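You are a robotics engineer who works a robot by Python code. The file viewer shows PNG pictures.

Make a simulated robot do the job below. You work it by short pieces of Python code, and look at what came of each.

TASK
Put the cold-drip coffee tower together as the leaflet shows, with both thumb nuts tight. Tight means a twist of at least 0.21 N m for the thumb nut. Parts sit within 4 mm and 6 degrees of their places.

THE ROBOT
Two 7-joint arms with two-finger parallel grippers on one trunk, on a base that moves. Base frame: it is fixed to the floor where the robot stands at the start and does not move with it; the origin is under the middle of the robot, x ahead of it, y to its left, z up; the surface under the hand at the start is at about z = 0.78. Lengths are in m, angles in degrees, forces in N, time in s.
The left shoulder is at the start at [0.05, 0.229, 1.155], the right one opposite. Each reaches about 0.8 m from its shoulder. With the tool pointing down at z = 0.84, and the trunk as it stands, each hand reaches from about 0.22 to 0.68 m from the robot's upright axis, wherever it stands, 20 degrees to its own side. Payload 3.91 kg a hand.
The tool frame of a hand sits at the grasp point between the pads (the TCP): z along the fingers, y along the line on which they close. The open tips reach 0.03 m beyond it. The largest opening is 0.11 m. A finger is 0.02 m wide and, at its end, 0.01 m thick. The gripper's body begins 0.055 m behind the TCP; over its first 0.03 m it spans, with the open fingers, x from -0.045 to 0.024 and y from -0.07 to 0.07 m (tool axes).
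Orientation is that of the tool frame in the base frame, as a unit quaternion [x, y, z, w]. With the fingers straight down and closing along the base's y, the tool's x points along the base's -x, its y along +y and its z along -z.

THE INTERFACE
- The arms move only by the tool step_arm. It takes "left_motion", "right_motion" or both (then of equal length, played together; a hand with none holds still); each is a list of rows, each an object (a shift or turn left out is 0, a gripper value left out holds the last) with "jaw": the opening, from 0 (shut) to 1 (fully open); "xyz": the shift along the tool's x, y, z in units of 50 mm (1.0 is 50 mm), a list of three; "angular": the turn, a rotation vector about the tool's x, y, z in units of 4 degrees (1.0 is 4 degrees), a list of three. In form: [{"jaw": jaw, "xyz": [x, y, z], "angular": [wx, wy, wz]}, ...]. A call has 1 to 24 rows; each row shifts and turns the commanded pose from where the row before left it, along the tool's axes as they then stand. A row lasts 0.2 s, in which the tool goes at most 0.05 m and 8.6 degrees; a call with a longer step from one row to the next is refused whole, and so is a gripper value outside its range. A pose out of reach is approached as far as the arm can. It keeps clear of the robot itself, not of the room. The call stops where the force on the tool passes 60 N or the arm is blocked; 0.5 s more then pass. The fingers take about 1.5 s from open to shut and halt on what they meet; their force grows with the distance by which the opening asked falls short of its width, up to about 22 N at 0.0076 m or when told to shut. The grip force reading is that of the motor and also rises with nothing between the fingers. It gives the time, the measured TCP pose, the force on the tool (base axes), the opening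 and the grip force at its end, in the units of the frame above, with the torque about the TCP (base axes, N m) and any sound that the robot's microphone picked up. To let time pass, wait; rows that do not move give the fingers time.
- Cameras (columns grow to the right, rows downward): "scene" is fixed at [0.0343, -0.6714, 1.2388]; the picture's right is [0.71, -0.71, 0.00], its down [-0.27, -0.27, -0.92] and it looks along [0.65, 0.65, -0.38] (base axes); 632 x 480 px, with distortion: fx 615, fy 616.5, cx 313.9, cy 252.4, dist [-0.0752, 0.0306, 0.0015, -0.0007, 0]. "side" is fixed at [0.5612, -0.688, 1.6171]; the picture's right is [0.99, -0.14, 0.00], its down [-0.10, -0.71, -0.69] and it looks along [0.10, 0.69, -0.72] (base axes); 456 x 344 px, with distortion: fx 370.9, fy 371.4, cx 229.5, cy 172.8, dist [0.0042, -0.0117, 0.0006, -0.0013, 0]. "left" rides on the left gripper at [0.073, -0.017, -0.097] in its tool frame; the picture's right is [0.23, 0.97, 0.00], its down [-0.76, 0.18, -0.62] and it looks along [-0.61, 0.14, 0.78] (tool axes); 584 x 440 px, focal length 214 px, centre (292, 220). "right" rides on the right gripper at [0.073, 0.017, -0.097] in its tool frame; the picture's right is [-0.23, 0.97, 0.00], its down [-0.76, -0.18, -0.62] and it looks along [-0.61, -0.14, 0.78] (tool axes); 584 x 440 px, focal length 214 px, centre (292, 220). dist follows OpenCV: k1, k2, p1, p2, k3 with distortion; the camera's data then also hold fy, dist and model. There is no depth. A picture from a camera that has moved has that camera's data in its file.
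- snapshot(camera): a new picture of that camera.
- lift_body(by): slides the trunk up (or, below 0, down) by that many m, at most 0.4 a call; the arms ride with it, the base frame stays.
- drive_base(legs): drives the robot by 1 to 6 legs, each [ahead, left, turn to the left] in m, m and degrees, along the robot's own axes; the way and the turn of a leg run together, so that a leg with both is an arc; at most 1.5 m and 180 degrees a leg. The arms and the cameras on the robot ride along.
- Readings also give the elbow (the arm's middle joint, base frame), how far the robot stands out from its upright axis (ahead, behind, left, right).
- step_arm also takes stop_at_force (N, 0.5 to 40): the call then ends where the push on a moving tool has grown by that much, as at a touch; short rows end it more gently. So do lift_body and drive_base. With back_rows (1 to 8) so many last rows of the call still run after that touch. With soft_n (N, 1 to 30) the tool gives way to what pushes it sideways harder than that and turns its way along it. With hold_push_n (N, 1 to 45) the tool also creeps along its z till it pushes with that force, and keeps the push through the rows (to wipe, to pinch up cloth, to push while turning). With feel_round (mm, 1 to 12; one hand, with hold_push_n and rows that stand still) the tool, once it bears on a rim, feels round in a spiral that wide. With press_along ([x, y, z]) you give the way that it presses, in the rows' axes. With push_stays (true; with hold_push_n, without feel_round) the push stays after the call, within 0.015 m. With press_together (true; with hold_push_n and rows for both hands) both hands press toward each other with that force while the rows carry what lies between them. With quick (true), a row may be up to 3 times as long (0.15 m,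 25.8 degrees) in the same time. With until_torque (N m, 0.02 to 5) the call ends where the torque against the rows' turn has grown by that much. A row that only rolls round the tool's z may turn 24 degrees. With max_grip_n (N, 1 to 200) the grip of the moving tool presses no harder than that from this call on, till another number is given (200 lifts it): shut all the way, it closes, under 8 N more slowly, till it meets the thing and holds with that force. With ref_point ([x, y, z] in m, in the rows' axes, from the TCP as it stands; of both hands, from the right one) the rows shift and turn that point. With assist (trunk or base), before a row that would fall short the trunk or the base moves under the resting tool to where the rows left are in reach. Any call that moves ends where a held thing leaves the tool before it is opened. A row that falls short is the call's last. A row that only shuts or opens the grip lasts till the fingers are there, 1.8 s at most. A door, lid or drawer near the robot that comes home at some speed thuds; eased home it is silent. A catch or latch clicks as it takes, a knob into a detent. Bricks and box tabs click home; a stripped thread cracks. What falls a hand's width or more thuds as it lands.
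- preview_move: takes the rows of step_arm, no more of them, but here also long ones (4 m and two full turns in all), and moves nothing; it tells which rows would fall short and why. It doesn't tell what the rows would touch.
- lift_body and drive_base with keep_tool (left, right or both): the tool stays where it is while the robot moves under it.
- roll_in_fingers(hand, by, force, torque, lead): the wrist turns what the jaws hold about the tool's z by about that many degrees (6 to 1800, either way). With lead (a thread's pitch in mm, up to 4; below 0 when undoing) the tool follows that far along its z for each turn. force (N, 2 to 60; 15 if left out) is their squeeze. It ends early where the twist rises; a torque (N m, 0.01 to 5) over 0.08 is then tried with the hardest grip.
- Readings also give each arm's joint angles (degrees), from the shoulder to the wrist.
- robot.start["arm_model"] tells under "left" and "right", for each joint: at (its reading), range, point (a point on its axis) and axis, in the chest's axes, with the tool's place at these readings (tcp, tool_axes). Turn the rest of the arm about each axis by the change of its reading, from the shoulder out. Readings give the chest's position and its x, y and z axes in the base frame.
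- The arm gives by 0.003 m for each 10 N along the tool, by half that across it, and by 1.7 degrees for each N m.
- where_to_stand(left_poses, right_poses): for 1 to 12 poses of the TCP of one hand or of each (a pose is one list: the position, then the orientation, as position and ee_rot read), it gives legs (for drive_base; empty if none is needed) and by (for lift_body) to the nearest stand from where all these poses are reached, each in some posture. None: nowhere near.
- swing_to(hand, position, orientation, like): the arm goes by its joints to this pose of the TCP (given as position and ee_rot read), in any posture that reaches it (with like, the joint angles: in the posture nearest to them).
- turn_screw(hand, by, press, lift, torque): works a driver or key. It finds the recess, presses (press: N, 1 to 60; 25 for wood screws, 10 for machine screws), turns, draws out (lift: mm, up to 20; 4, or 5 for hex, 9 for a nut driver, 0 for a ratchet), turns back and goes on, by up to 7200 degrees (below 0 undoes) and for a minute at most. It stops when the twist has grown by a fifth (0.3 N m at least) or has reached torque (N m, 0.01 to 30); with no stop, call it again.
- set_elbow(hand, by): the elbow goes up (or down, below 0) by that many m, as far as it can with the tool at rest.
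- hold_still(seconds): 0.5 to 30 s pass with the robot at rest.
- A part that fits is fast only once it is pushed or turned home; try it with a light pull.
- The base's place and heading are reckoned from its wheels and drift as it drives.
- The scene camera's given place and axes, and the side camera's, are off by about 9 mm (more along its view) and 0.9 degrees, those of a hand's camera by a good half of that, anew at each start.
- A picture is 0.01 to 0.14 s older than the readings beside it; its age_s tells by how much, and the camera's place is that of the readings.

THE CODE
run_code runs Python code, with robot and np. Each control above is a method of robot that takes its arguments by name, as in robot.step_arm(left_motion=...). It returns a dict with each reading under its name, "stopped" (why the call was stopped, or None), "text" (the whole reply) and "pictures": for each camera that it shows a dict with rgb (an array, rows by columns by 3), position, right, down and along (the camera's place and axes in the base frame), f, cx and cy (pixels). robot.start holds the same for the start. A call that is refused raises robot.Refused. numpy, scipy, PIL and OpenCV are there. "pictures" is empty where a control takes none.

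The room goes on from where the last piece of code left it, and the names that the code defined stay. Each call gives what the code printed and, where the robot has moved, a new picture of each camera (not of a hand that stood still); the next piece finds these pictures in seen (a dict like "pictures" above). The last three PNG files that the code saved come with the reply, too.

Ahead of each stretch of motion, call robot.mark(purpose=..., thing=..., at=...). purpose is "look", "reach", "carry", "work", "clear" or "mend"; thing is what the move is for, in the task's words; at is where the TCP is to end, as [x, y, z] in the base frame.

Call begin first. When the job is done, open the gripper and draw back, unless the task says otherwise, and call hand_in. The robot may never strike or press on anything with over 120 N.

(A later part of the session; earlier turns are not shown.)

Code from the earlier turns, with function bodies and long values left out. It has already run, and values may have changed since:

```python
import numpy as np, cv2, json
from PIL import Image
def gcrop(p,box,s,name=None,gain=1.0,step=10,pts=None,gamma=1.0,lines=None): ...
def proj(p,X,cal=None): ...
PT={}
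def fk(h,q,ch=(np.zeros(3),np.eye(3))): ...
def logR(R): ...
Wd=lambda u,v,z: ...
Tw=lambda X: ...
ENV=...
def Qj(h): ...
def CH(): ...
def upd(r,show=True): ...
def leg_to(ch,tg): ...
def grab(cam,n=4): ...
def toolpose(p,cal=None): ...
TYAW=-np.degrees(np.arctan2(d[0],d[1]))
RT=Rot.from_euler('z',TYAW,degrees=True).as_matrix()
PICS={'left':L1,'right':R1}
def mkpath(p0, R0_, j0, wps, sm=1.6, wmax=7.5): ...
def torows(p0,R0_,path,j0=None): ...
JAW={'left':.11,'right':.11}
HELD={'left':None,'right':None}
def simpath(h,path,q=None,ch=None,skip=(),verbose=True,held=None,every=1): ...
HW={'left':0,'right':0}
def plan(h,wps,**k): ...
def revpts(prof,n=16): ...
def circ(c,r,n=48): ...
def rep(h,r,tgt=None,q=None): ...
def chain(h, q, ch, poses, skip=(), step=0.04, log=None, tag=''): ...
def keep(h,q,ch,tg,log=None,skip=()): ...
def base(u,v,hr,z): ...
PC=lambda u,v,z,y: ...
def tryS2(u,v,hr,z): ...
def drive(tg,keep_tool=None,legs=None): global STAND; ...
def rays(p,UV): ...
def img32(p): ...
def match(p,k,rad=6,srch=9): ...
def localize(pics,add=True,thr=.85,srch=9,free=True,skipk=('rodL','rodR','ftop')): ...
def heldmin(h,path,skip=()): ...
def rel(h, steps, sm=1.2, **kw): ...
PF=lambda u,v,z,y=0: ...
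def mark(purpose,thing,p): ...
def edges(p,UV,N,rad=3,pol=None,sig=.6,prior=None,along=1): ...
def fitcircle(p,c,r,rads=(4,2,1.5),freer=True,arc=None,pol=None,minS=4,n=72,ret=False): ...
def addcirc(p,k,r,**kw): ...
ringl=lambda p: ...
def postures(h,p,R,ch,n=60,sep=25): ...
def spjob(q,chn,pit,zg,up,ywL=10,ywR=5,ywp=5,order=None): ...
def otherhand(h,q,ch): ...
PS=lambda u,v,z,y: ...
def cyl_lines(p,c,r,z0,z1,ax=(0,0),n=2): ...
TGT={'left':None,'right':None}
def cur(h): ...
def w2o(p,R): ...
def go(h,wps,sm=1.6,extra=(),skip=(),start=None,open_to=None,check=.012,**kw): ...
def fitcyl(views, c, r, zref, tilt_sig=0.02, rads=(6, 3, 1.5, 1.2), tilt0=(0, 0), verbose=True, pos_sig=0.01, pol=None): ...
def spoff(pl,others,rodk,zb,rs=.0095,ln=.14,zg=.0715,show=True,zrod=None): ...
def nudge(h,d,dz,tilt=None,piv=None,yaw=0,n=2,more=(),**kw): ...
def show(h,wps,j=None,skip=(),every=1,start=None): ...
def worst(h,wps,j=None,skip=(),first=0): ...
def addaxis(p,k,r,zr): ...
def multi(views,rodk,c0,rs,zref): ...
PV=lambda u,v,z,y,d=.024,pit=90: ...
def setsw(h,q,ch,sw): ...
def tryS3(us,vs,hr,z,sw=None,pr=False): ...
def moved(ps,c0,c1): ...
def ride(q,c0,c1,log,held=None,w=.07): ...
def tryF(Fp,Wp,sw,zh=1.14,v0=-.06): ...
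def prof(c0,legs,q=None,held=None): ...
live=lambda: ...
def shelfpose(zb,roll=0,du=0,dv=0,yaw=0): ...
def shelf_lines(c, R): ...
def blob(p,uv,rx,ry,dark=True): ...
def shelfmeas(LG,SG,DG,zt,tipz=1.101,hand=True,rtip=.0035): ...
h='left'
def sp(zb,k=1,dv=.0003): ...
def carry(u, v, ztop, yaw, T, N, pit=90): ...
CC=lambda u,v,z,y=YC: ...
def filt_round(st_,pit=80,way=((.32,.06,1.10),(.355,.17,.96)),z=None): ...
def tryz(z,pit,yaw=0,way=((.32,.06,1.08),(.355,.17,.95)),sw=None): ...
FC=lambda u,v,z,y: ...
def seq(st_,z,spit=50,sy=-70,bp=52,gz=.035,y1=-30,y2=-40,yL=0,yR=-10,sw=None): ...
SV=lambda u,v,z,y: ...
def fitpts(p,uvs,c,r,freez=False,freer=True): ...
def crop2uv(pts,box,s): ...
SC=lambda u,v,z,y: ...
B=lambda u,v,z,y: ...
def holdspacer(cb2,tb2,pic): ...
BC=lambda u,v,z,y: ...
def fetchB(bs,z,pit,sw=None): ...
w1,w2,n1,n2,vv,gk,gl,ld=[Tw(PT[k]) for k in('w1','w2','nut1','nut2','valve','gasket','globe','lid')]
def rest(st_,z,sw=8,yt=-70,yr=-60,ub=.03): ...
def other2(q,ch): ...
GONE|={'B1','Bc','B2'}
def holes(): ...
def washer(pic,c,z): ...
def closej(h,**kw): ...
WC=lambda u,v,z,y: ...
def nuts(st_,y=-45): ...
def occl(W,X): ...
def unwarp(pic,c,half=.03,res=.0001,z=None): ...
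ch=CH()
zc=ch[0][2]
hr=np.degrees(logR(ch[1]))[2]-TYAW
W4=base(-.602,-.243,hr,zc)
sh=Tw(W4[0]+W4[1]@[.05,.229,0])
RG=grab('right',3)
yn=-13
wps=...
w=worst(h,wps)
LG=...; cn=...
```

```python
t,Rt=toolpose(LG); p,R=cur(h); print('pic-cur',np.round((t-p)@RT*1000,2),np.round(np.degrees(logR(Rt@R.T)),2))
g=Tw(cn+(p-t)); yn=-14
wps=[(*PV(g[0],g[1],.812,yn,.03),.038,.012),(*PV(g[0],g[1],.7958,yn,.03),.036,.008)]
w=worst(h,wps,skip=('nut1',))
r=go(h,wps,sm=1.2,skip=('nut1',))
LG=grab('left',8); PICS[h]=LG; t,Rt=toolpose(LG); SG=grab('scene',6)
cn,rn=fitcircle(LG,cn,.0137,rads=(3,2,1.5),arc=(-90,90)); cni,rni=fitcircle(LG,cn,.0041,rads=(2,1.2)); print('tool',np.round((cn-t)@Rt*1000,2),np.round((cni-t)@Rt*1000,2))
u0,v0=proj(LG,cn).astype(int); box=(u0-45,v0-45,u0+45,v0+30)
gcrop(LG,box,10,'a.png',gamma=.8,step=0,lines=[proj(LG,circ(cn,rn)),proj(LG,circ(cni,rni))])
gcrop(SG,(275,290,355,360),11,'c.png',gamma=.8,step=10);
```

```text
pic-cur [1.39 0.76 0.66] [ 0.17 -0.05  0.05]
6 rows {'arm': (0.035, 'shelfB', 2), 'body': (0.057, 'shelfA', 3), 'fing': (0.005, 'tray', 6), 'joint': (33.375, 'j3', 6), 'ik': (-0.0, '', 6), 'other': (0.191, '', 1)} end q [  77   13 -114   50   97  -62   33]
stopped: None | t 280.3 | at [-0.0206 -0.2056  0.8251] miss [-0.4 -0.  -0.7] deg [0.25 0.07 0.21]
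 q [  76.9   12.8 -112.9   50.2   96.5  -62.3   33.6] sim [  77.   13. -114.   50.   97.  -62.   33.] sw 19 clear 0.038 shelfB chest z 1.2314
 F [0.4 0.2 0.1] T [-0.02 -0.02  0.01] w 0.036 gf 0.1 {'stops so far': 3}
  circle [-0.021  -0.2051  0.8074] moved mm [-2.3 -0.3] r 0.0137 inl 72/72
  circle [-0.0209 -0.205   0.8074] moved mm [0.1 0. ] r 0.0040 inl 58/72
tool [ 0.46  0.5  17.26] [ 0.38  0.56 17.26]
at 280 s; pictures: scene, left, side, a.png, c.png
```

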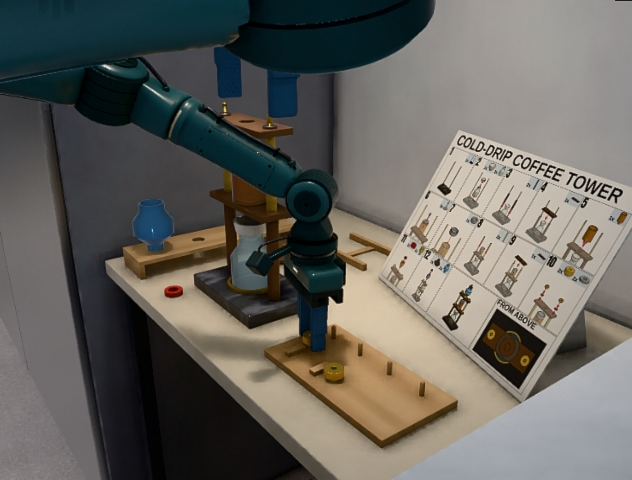

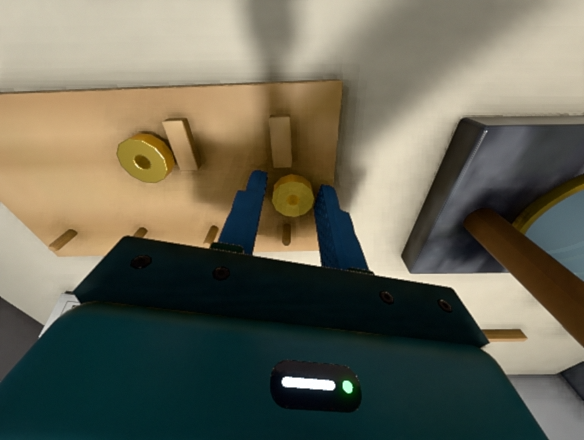

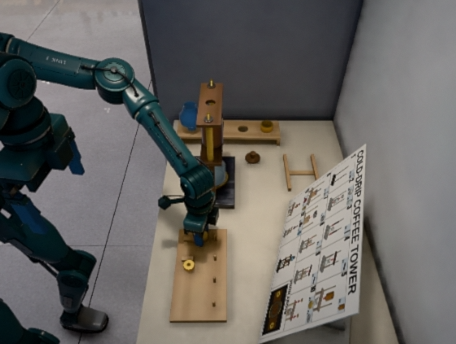

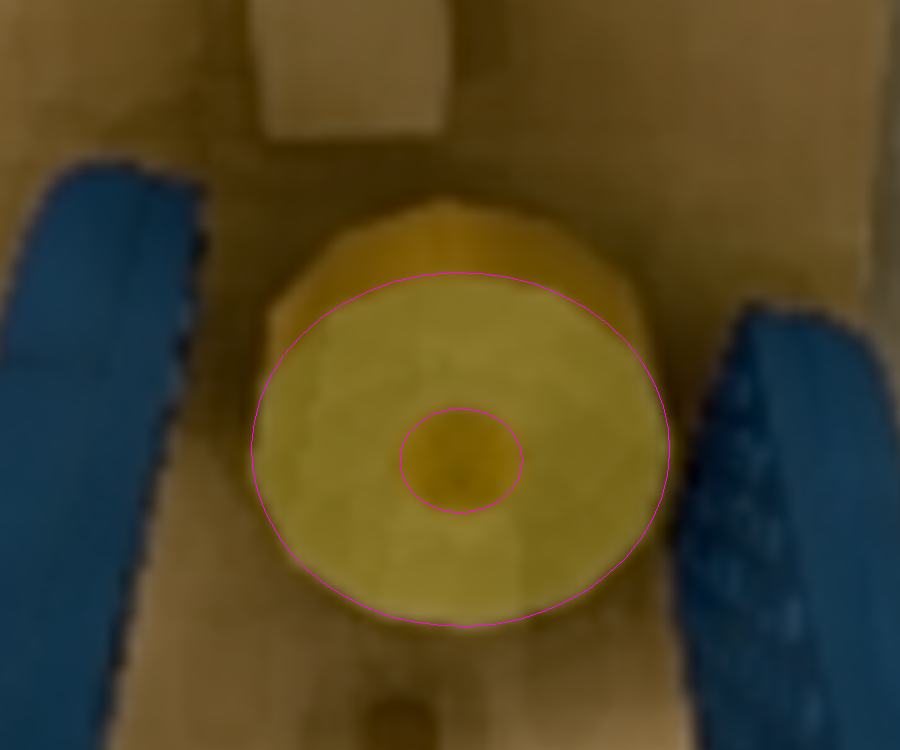

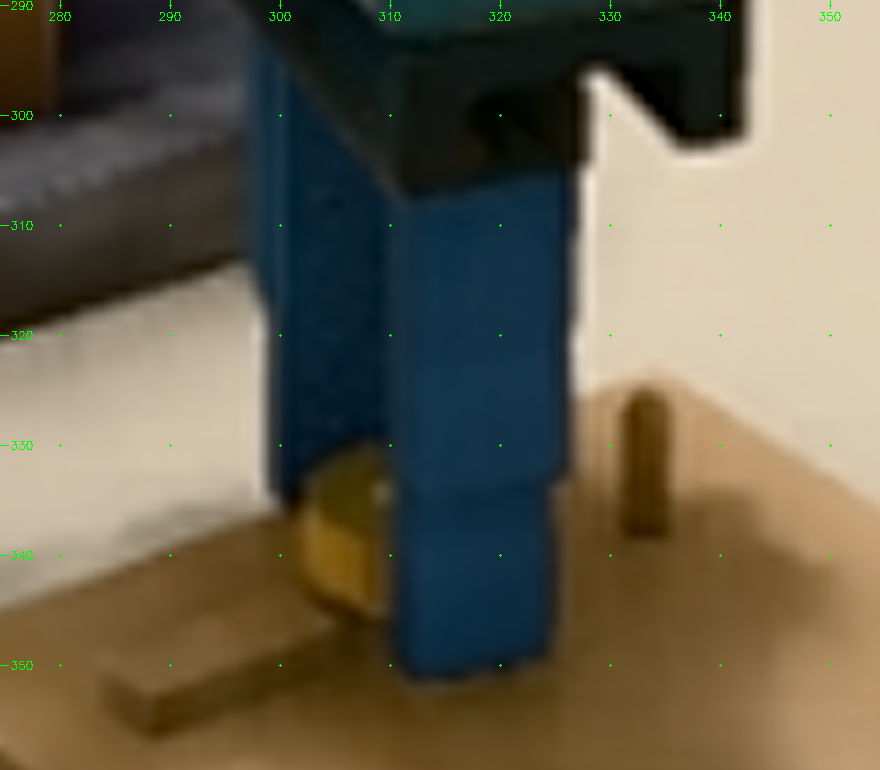

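```python
r=closej(h,max_grip_n=200)
LG=grab('left',8); PICS[h]=LG; t,Rt=toolpose(LG)
cn,rn=fitcircle(LG,cn,.0137,rads=(3,2,1.5),arc=(-50,25),freer=False); cni,rni=fitcircle(LG,cn,.0041,rads=(2,1.2)); print('tool',np.round((cn-t)@Rt*1000,2),np.round((cni-t)@Rt*1000,2))
NT=(cni-t)@Rt; NN=Rt.T@np.array([0,0,1.]); print(NN)
HELD[h]=(revpts([(.014,0),(.014,-.01),(.008,-.01),(.008,-.016)])+cni-t)@Rt; ENV.pop('nut1',None); GONE.add('nut1')
NC=lambda u,v,z,y: carry(u,v,z,y,NT,NN,90)
gcrop(LG,box,10,'a.png',gamma=.8,step=0,lines=[proj(LG,circ(cn,rn)),proj(LG,circ(cni,rni))])
p,R=cur(h); YN=132
wps=[(p+[0,0,.02],R,None,.018),(*NC(-.022,-.21,.93,15),None,.045),(*NC(-.015,-.185,1.10,55),None,.045),(*NC(0,-.08,1.145,88),None,.045),(*NC(0,.055,1.142,124),None,.04),(*NC(0,.0702,1.1235,YN),None,.015)]
path,rows=plan(h,wps,wmax=8.3); print(len(rows)); q_,w_=simpath(h,path,every=2)
```

```text
stopped: None | t 280.9 | at [-0.0203 -0.2056  0.8256]
 q [  76.9   12.8 -112.9   50.2   96.5  -62.2   33.7] sim None sw 19 clear 0.038 shelfB chest z 1.2314
 F [ 0.  -0.1  1.2] T [-0.04 -0.04  0.02] w 0.0251 gf 21.6 {'left_mean force': [-0.17, -0.09, 0.5], 'right_mean force': [-0.11, -0.02, 0.04], 'stops so far': 3}
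  circle [-0.0215 -0.2061  0.8074] moved mm [-0.5 -1. ] r 0.0137 inl 72/72
  circle [-0.0213 -0.2061  0.8074] moved mm [ 0.2 -0. ] r 0.0042 inl 54/72
tool [ 0.71 -0.62 17.38] [ 0.49 -0.6  17.38]
[ 0.003   0.0035 -1.    ]
21
 1 [-0.02  -0.206  0.831] [  77   13 -113   51   97  -63   34] sw  18 el [-0.21 -0.02  1.16] arm 0.037 shelfB body 0.059 shelfA fing 0.010 tray held 0.007 tray  
 3 [-0.021 -0.207  0.877] [  83   16 -112   58   97  -66   46] sw  18 el [-0.21 -0.01  1.19] arm 0.037 shelfB body 0.061 shelfA fing 0.056 tray held 0.053 tray  
 5 [-0.021 -0.209  0.936] [  90   18 -112   64  100  -71   64] sw  18 el [-0.21  0.01  1.22] arm 0.062 shelfB body 0.070 bsR fing 0.094 shelfA held 0.111 tray  
 7 [-0.019 -0.201  1.003] [  97   21 -110   68  103  -76   81] sw  18 el [-0.21  0.02  1.26] arm 0.085 shelfB body 0.052 shelfB fing 0.084 shelfB held 0.103 shelfA  
 9 [-0.017 -0.191  1.073] [ 104   23 -109   68  107  -83   96] sw  18 el [-0.22  0.03  1.3 ] arm 0.112 rodR body 0.067 shelfB fing 0.078 shelfB held 0.092 shelfB  
11 [-0.012 -0.165  1.126] [ 109   25 -109   67  110  -88  109] sw  17 el [-0.23  0.04  1.32] arm 0.134 rodR body 0.090 rodR fing 0.060 shelfB held 0.067 shelfB  
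13 [-0.005 -0.112  1.148] [ 113   31 -110   67  111  -90  120] sw  17 el [-0.24  0.07  1.33] arm 0.134 rodR body 0.103 rodR fing 0.034 rodR held 0.032 rodR  
15 [-0.001 -0.056  1.162] [ 115   37 -112   67  111  -92  130] sw  16 el [-0.25  0.1   1.34] arm 0.144 rodR body 0.115 rodR fing 0.032 rodR held 0.027 rodR  
17 [-0.001  0.006  1.16 ] [ 117   43 -115   67  110  -92  140] sw  15 el [-0.27  0.14  1.33] arm 0.125 partition body 0.116 rodL fing 0.049 shelfB held 0.046 shelfB  
19 [-0.001  0.058  1.154] [ 118   48 -117   65  109  -92  148] sw  14 el [-0.28  0.16  1.33] arm 0.106 partition body 0.108 rodL fing 0.023 rodL held 0.019 rodL  
21 [-0.001  0.07   1.141] [ 117   49 -118   66  109  -91  153] sw  15 el [-0.29  0.16  1.32] arm 0.101 partition body 0.094 rodL fing 0.013 rodL held 0.007 rodL
at 281 s; pictures: scene, left, side, a.png
```

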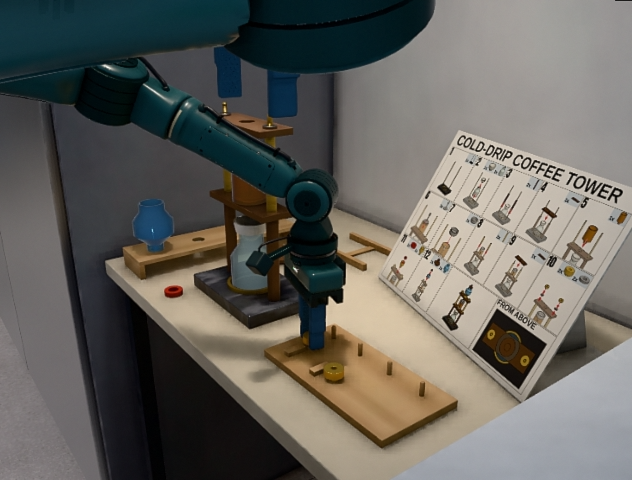

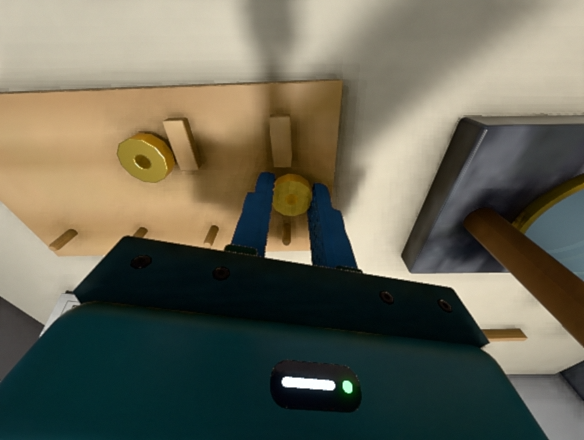

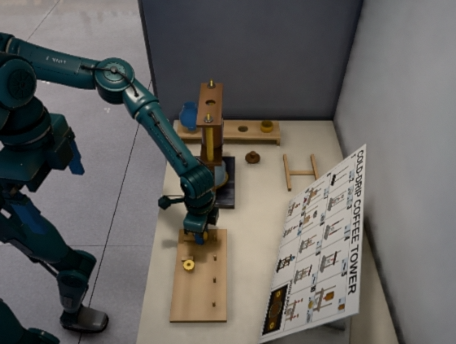

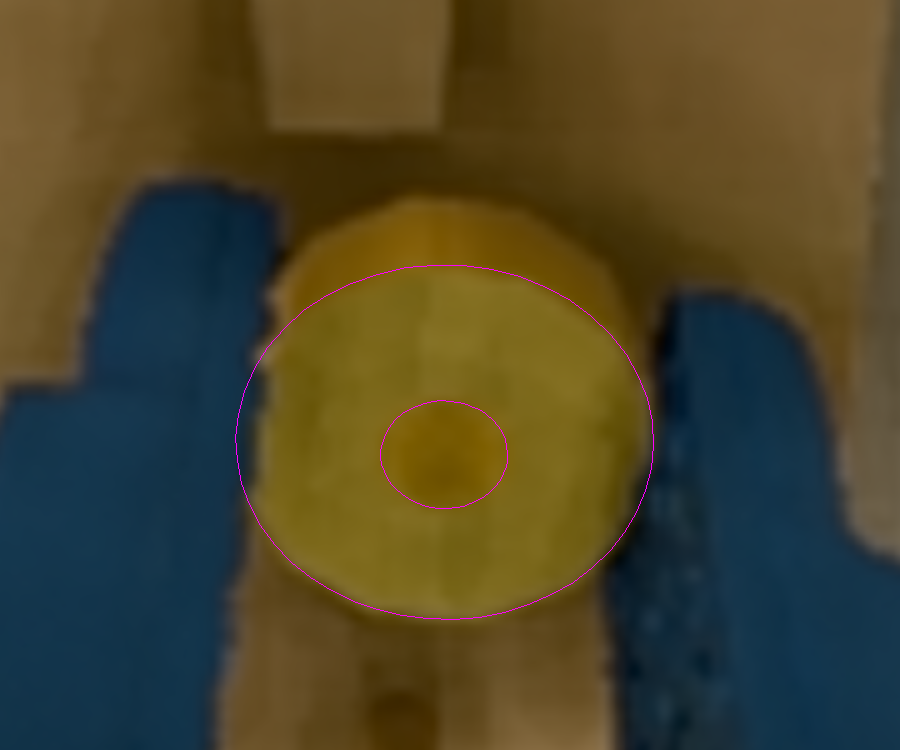

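```python
NN=np.array([0,0,-1.])
def go2(h,wps,wmax=8.3,sm=1.6,skip=(),open_to=None,**kw):
    p0,R0_=cur(h); pre=[]; j0=JAW[h]
    if open_to is not None: pre=[{'jaw':round(open_to/.11,4)}]; j0=open_to; HW[h]=0; HELD[h]=None
    path=mkpath(p0,R0_,j0,wps,sm=sm,wmax=wmax); rows=pre+torows(p0,R0_,path,j0); assert len(rows)<=24,len(rows)
    q,w=simpath(h,path,verbose=False,skip=skip); assert w>.015,w
    r=robot.step_arm(**{h+'_motion':rows},**kw); upd(r,False); JAW[h]=path[-1][2]; TGT[h]=None; rep(h,r,path[-1],q)
    if r['stopped'] is None: TGT[h]=w2o(*path[-1][:2])
    return r
wps=[(p+[0,0,.02],R,None,.018),(*NC(-.022,-.21,.93,15),None,.045),(*NC(-.015,-.185,1.10,55),None,.045),(*NC(0,-.08,1.145,88),None,.045),(*NC(0,.055,1.142,124),None,.04),(*NC(0,.0702,1.125,YN),None,.015)]
mark('carry','thumb nut',NC(0,.0702,1.118,YN)[0])
r=go2(h,wps)
LG=grab('left',8); PICS[h]=LG; SG=grab('scene',8); DG=grab('side',8); t,Rt=toolpose(LG); nc=t+Rt@NT; print(Tw(nc))
u0,v0=proj(LG,nc).astype(int); box=(u0-38,v0-55,u0+38,v0+22)
gcrop(LG,box,11,'a.png',gamma=.7,step=0,lines=[proj(LG,circ(nc,.0137)),proj(LG,circ(nc,.0041)),proj(LG,circ(np.r_[nc[:2],1.0855],.011)),proj(LG,circ(np.r_[nc[:2],1.0855],.004))])
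gcrop(SG,(200,75,250,125),16,'b.png',gamma=.7,step=5);
gcrop(DG,(190,55,230,100),18,'c.png',gamma=.7,step=5);
```

```text
stopped: None | t 285.7 | at [0.0003 0.0715 1.141 ] miss [ 1.1  1.3 -1.3] deg [-0.26  0.07 -0.12]
 q [ 116.9   49.1 -118.8   65.5  109.1  -90.3  152.8] sim [ 117.   49. -118.   66.  109.  -91.  153.] sw 16 clear 0.102 partition chest z 1.2332
 F [-0.4 -0.2 -0.5] T [ 0.02 -0.02  0.01] w 0.0251 gf 22.3 {'stops so far': 3}
[0.0012 0.0708 1.1242]
at 286 s; pictures: scene, left, side, a.png, b.png, c.png
```

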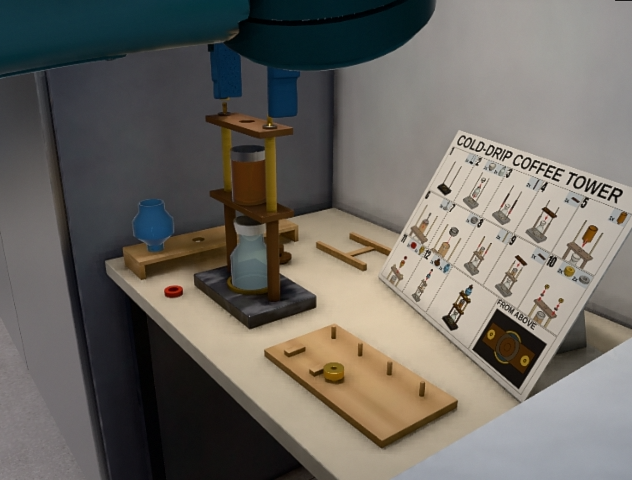

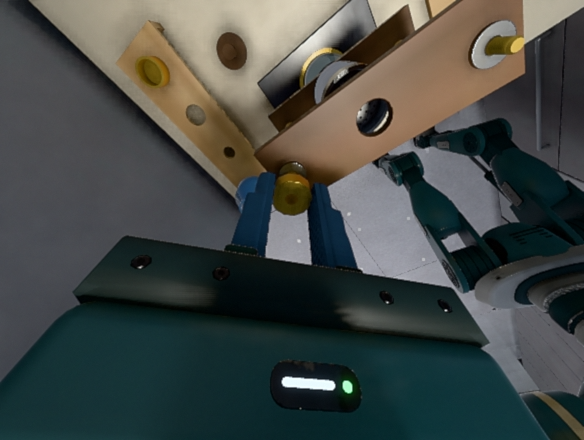

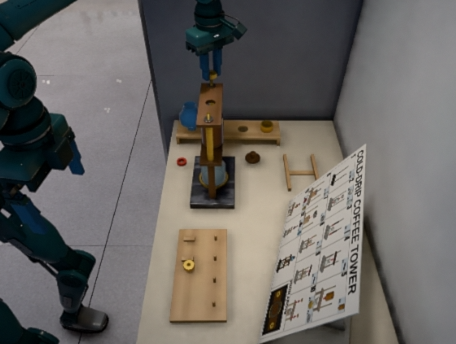

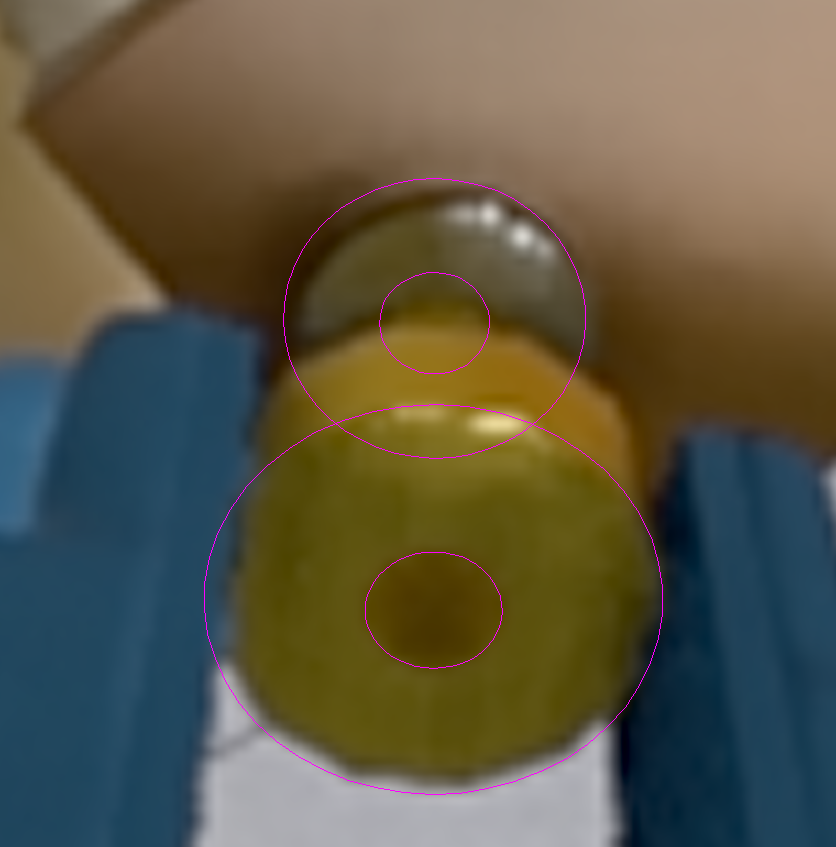

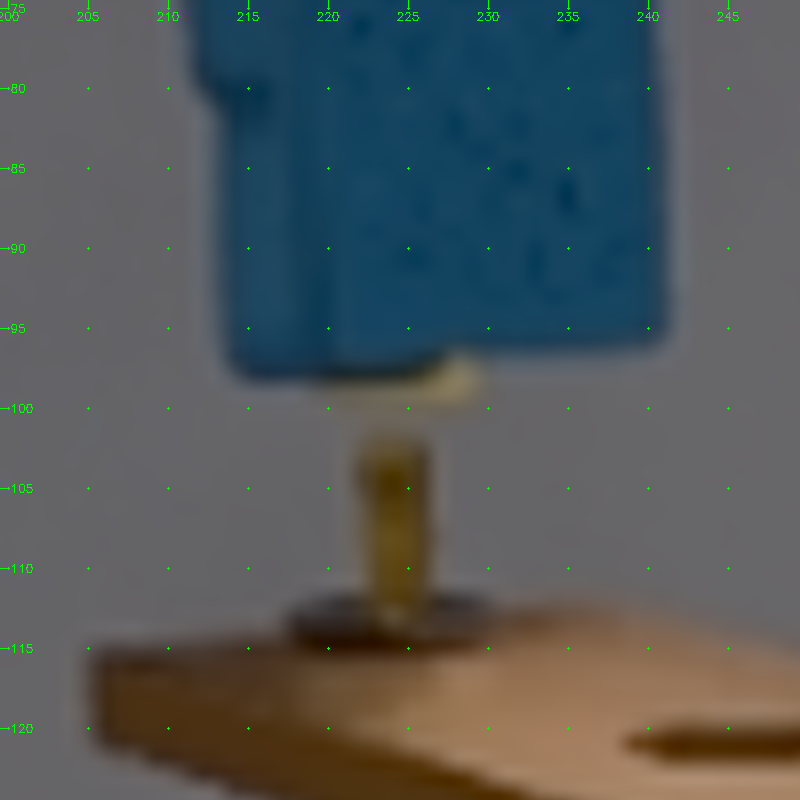

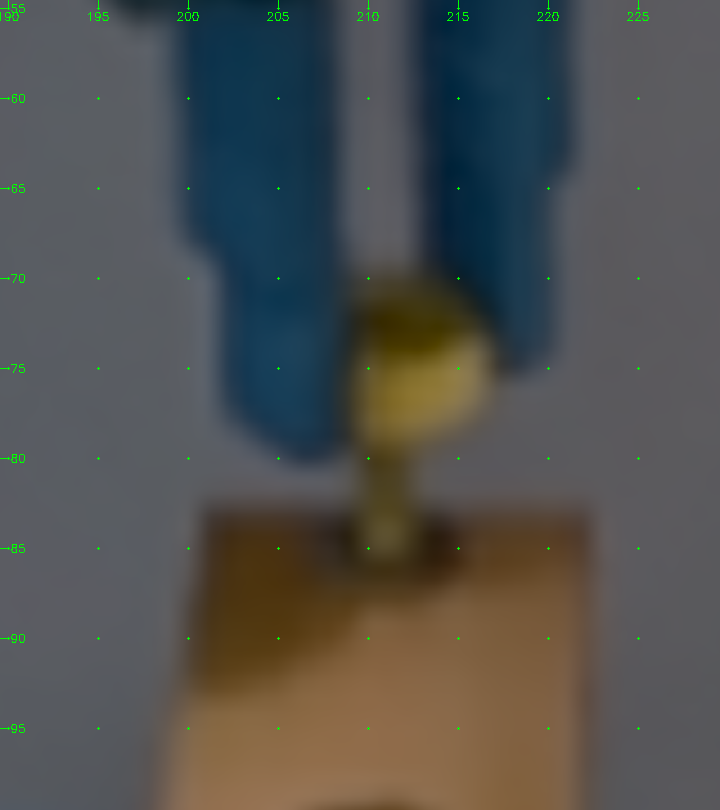

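```python
r=nudge(h,[-.0002,.0007],-.0015,n=1,more=[(-.0085,.0015)],stop_at_force=2.5)
LG=grab('left',8); PICS[h]=LG; SG=grab('scene',8); DG=grab('side',8); t,Rt=toolpose(LG); nc=t+Rt@NT; print(Tw(nc))
gcrop(LG,box,11,'a.png',gamma=.7,step=0,lines=[proj(LG,circ(nc,.0137)),proj(LG,circ(nc,.0041)),proj(LG,circ(np.r_[nc[:2],1.0855],.011))])
gcrop(SG,(200,75,250,125),16,'b.png',gamma=.7,step=5);
gcrop(DG,(190,55,230,100),18,'c.png',gamma=.7,step=5);
print({k:v for k,v in r.items() if 'allow' in k})
```

```text
stopped: stopped in row 7 (left hand): the force on the tool changed by as much as was asked; the commanded pose now lies on the row's line, as far along as the tool got | t 287.6 | at [-0.0002  0.0724  1.1357] miss [0.4 1.1 3.7] deg [-0.12  0.05 -0.17]
 q [ 116.4   49.5 -118.6   65.9  108.8  -89.7  152.9] sim [ 116.   49. -119.   66.  109.  -89.  153.] sw 16 clear 0.100 partition chest z 1.2332
 F [-0.4 -0.7 -1. ] T [ 0.02 -0.02 -0.03] w 0.0251 gf 22.0 {'stops so far': 3, 'stopped in row 7 (left hand)': "the force on the tool changed by as much as was asked; the commanded pose now lies on the row's line, as far along as the tool got"}
[0.0012 0.0724 1.1185]
{"left joints allow a turn about the tool's z of": [320.0, -20.0]}
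at 288 s; pictures: scene, left, side, a.png, b.png, c.png
```

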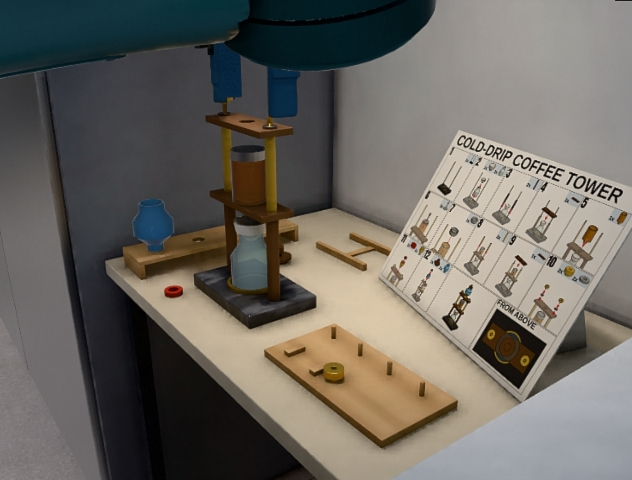

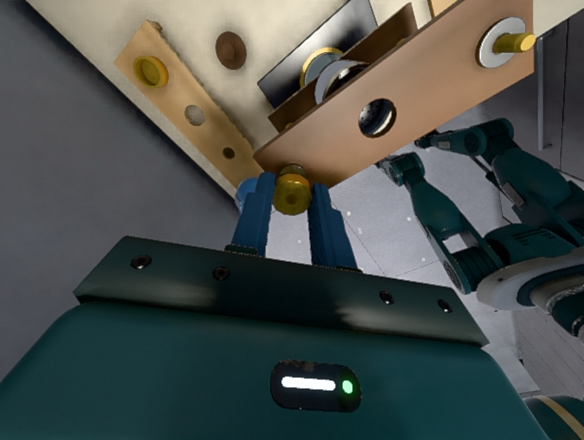

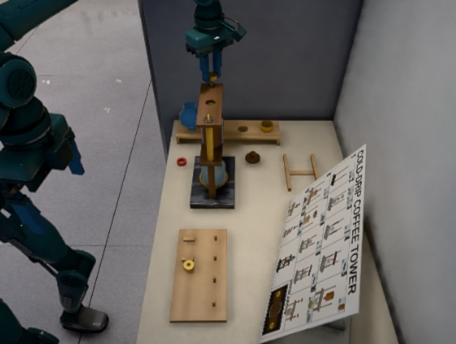

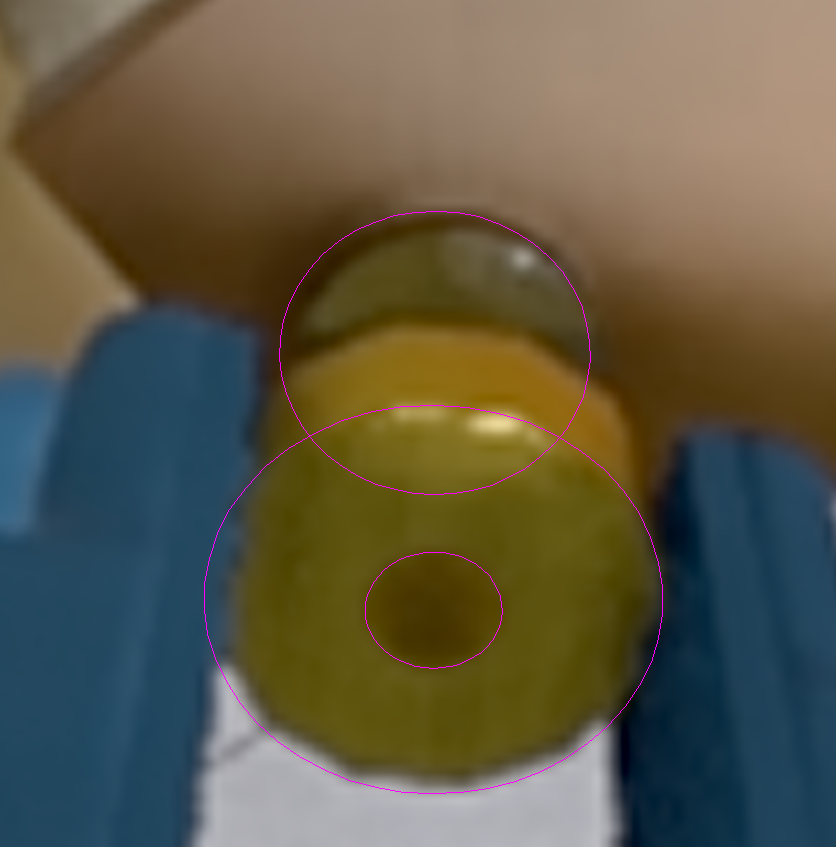

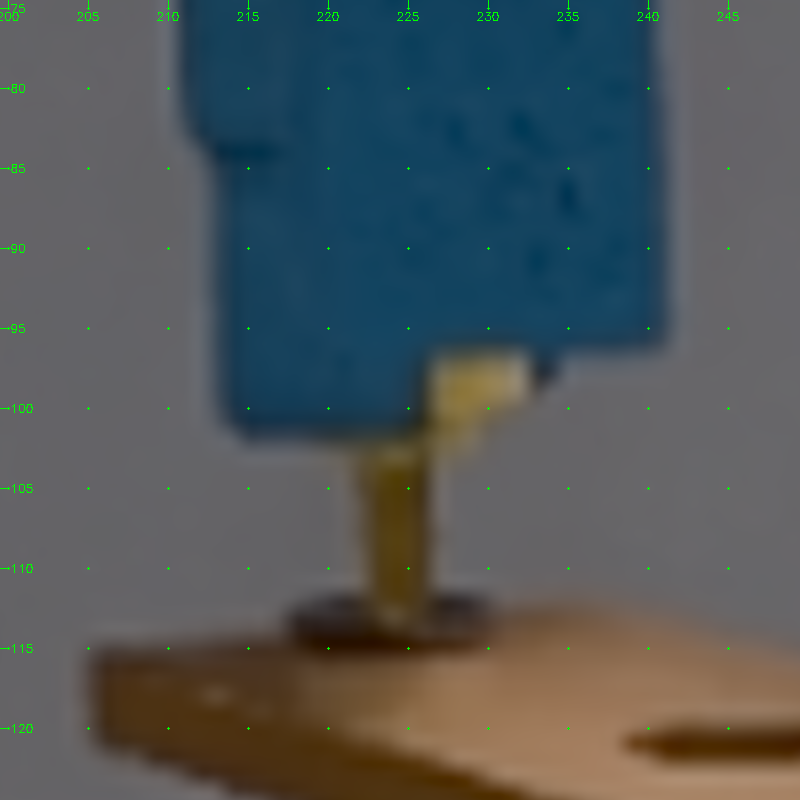

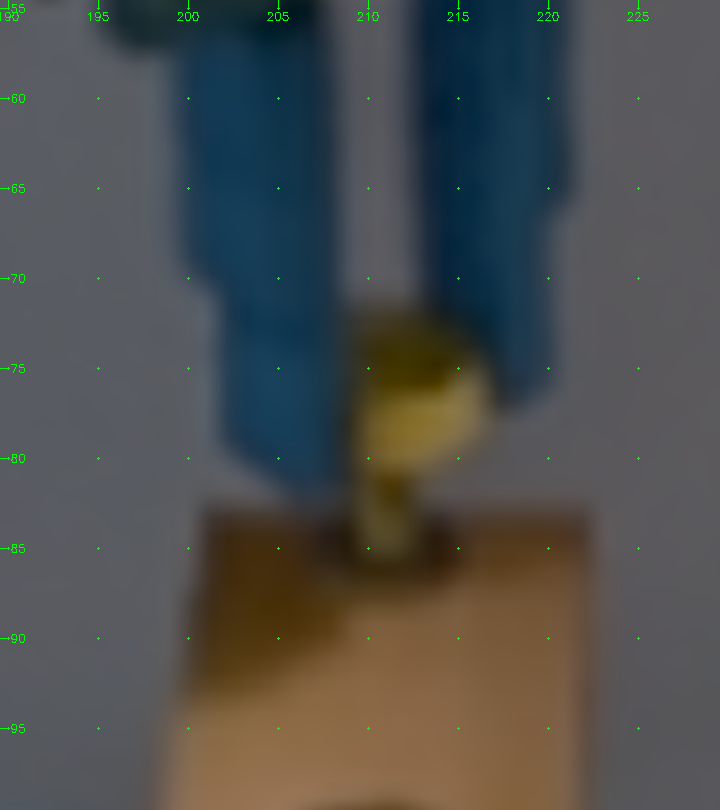

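```python
def raw(h,rows,**kw):
    r=robot.step_arm(**{h+'_motion':rows},**kw); upd(r,False); TGT[h]=None; rep(h,r); return r
z0=cur(h)[0][2]
mark('work','thumb nut',cur(h)[0]-[0,0,.016])
rows=[{'xyz':[0,.006,0],'angular':[0,0,1.5]},{'angular':[0,0,3]}]+[{'angular':[0,0,4]}]*17+[{'angular':[0,0,2.5]}]
r=raw(h,rows,hold_push_n=3,until_torque=.12)
print('dz',(cur(h)[0][2]-z0)*1000,r['text'][-400:])
LG=grab('left',8); PICS[h]=LG; SG=grab('scene',8); DG=grab('side',8); t,Rt=toolpose(LG); nc=t+Rt@NT; print(Tw(nc))
gcrop(LG,box,11,'a.png',gamma=.7,step=0,lines=[proj(LG,circ(nc,.0137)),proj(LG,circ(nc,.0041)),proj(LG,circ(np.r_[nc[:2],1.0855],.011))])
gcrop(SG,(200,75,250,125),16,'b.png',gamma=.7,step=5);
gcrop(DG,(190,55,230,100),18,'c.png',gamma=.7,step=5);
```

```text
stopped: None | t 292.0 | at [-0.0003  0.0715  1.1236]
 q [  98.9   52.2  -89.6   66.5   92.   -99.2 -144.6] sim None sw -3 clear 0.099 partition chest z 1.2332
 F [-2.   1.4  2.3] T [0.01 0.03 0.04] w 0.0251 gf 22.3 {'stops so far': 3}
dz -12.097324299807255 8.1, 111.7, -101.8]
right_elbow: [0.1974, -0.5133, 1.2787]
left joints allow a turn about the tool's z of: [20.0, -310.0]
trunk travel left (down, up): [-0.454, 0.049]
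robot x, y, heading: [-0.0124, -0.0769, -18.3]
stands out: [0.633, 0.295, 0.52, 0.416]
chest position: [-0.0105, -0.0757, 1.2332]
chest axes: [[0.9495, -0.3138, 0.0005], [0.3138, 0.9495, 0.0], [-0.0005, 0.0001, 1.0]]
stops so far: 3
[0.0008 0.0716 1.1057]
at 292 s; pictures: scene, left, side, a.png, b.png, c.png
```

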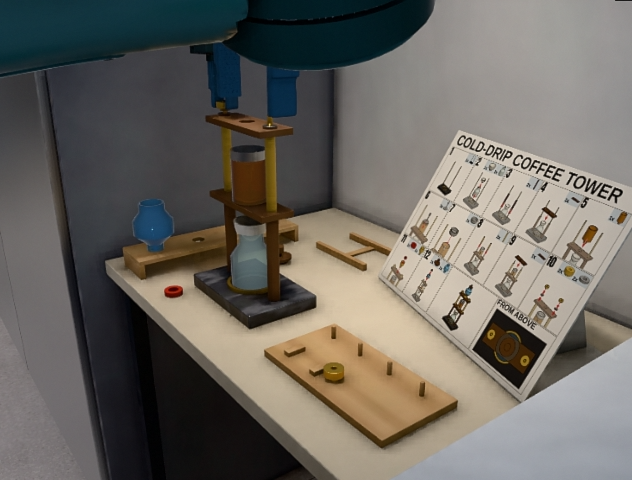

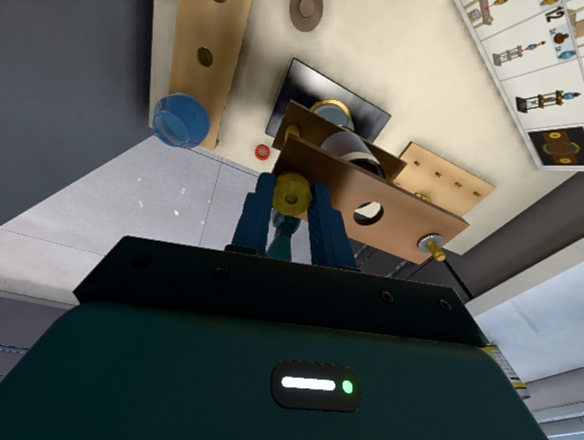

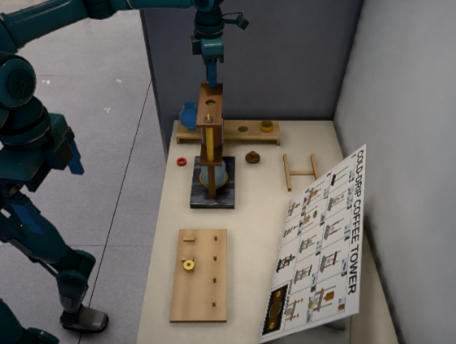

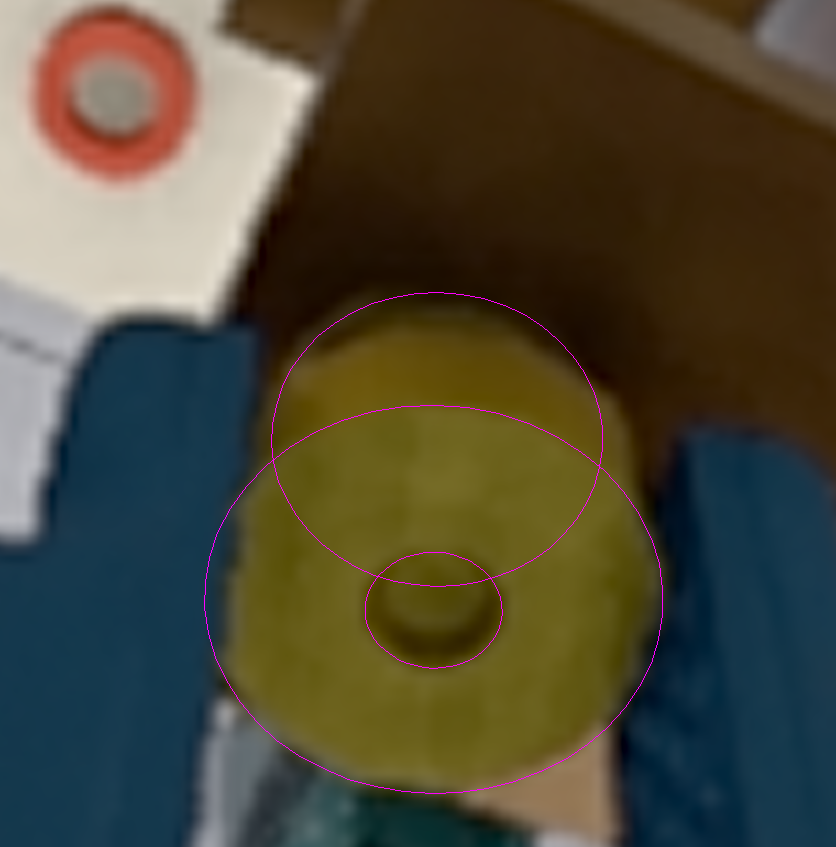

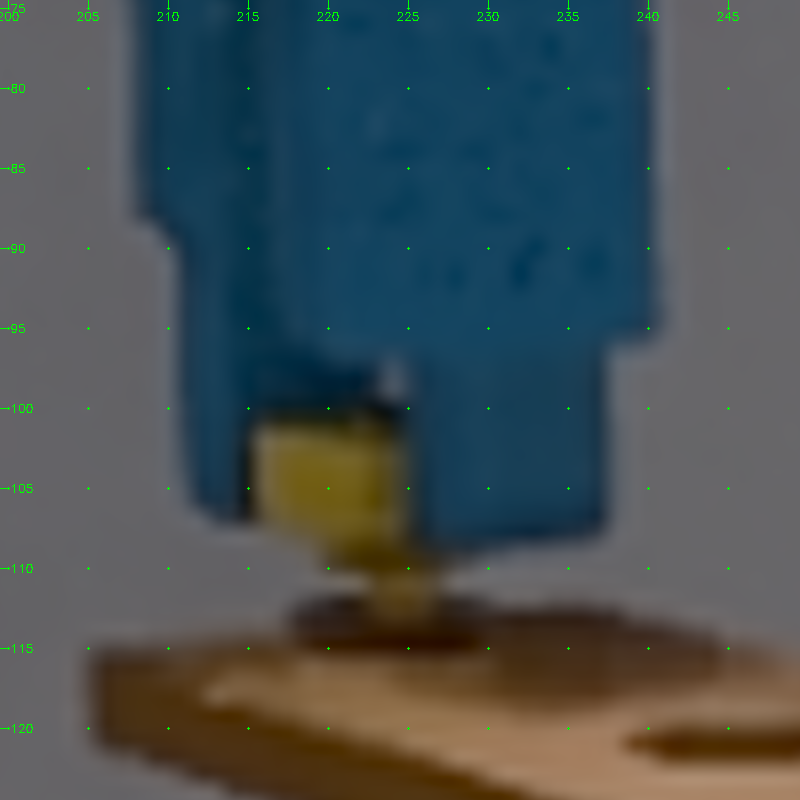

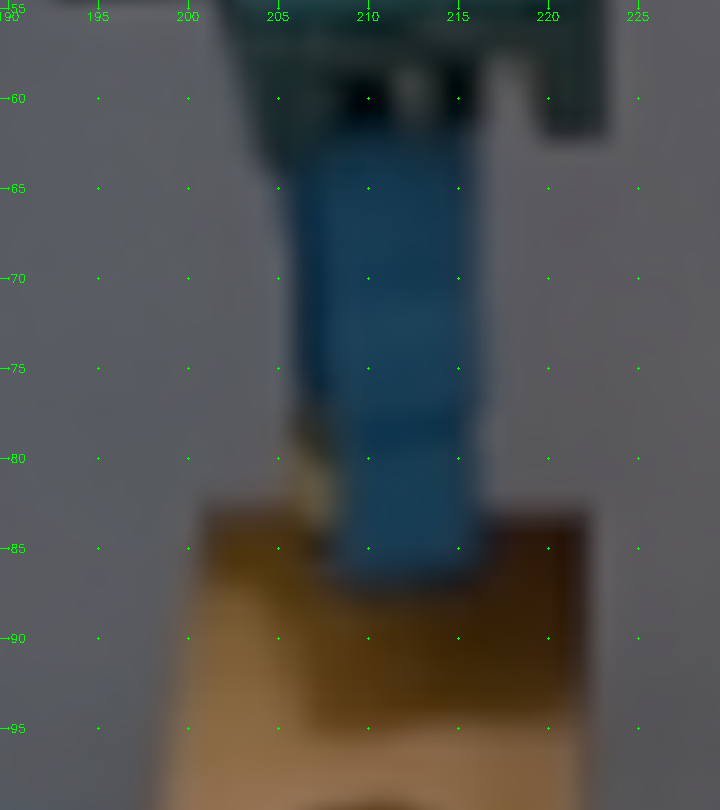

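```python
SG0=SG
def roll(by,**kw):
    z0=cur(h)[0][2]; r=robot.roll_in_fingers(hand=h,by=by,**kw); upd(r,False); TGT[h]=None; HW[h]=0; JAW[h]=r[h+'_gripper_width']; rep(h,r); print('dz %.2f'%((cur(h)[0][2]-z0)*1000)); return r
r=roll(360,force=20,lead=1.25,torque=.28)
print(r['text'][-500:])
LG=grab('left',8); PICS[h]=LG; SG=grab('scene',8); DG=grab('side',8); t,Rt=toolpose(LG); nc=t+Rt@NT; print(Tw(nc))
gcrop(LG,box,11,'a.png',gamma=.7,step=0,lines=[proj(LG,circ(nc,.0137)),proj(LG,circ(nc,.0041))])
gcrop(SG,(200,75,250,125),16,'b.png',gamma=.7,step=5);
```

```text
stopped: None | t 316.3 | at [-0.0011  0.0719  1.1229]
 q [  82.    49.   -58.5   66.7   73.9 -111.3 -145.9] sim None sw -24 clear 0.099 partition chest z 1.2298
 F [0.  0.4 0. ] T [0.   0.   0.01] w 0.04 gf 0.1 {'left_mean force': [-0.15, 0.31, -0.08], 'right_mean force': [-0.05, -0.17, 0.27], 'stops so far': 3, 'fingers rolled': 360.0, 'strokes': 3}
dz -0.61

right_ft_torque: [0.01, 0.01, 0.02]
right_gripper_width: 0.1099
right_gripper_force: 0.1
right_joint angles: [97.7, 26.4, -69.4, 100.9, -77.8, 112.0, -101.8]
right_elbow: [0.1957, -0.5139, 1.2755]
trunk travel left (down, up): [-0.454, 0.049]
robot x, y, heading: [-0.0124, -0.0769, -18.3]
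stands out: [0.633, 0.295, 0.521, 0.416]
chest position: [-0.0088, -0.0749, 1.2298]
chest axes: [[0.9495, -0.3138, 0.0], [0.3138, 0.9495, 0.0], [0.0, 0.0, 1.0]]
stops so far: 3
fingers rolled: 360.0
strokes: 3
[-0.0016  0.0725  1.1066]
at 316 s; pictures: scene, left, side, a.png, b.png
```

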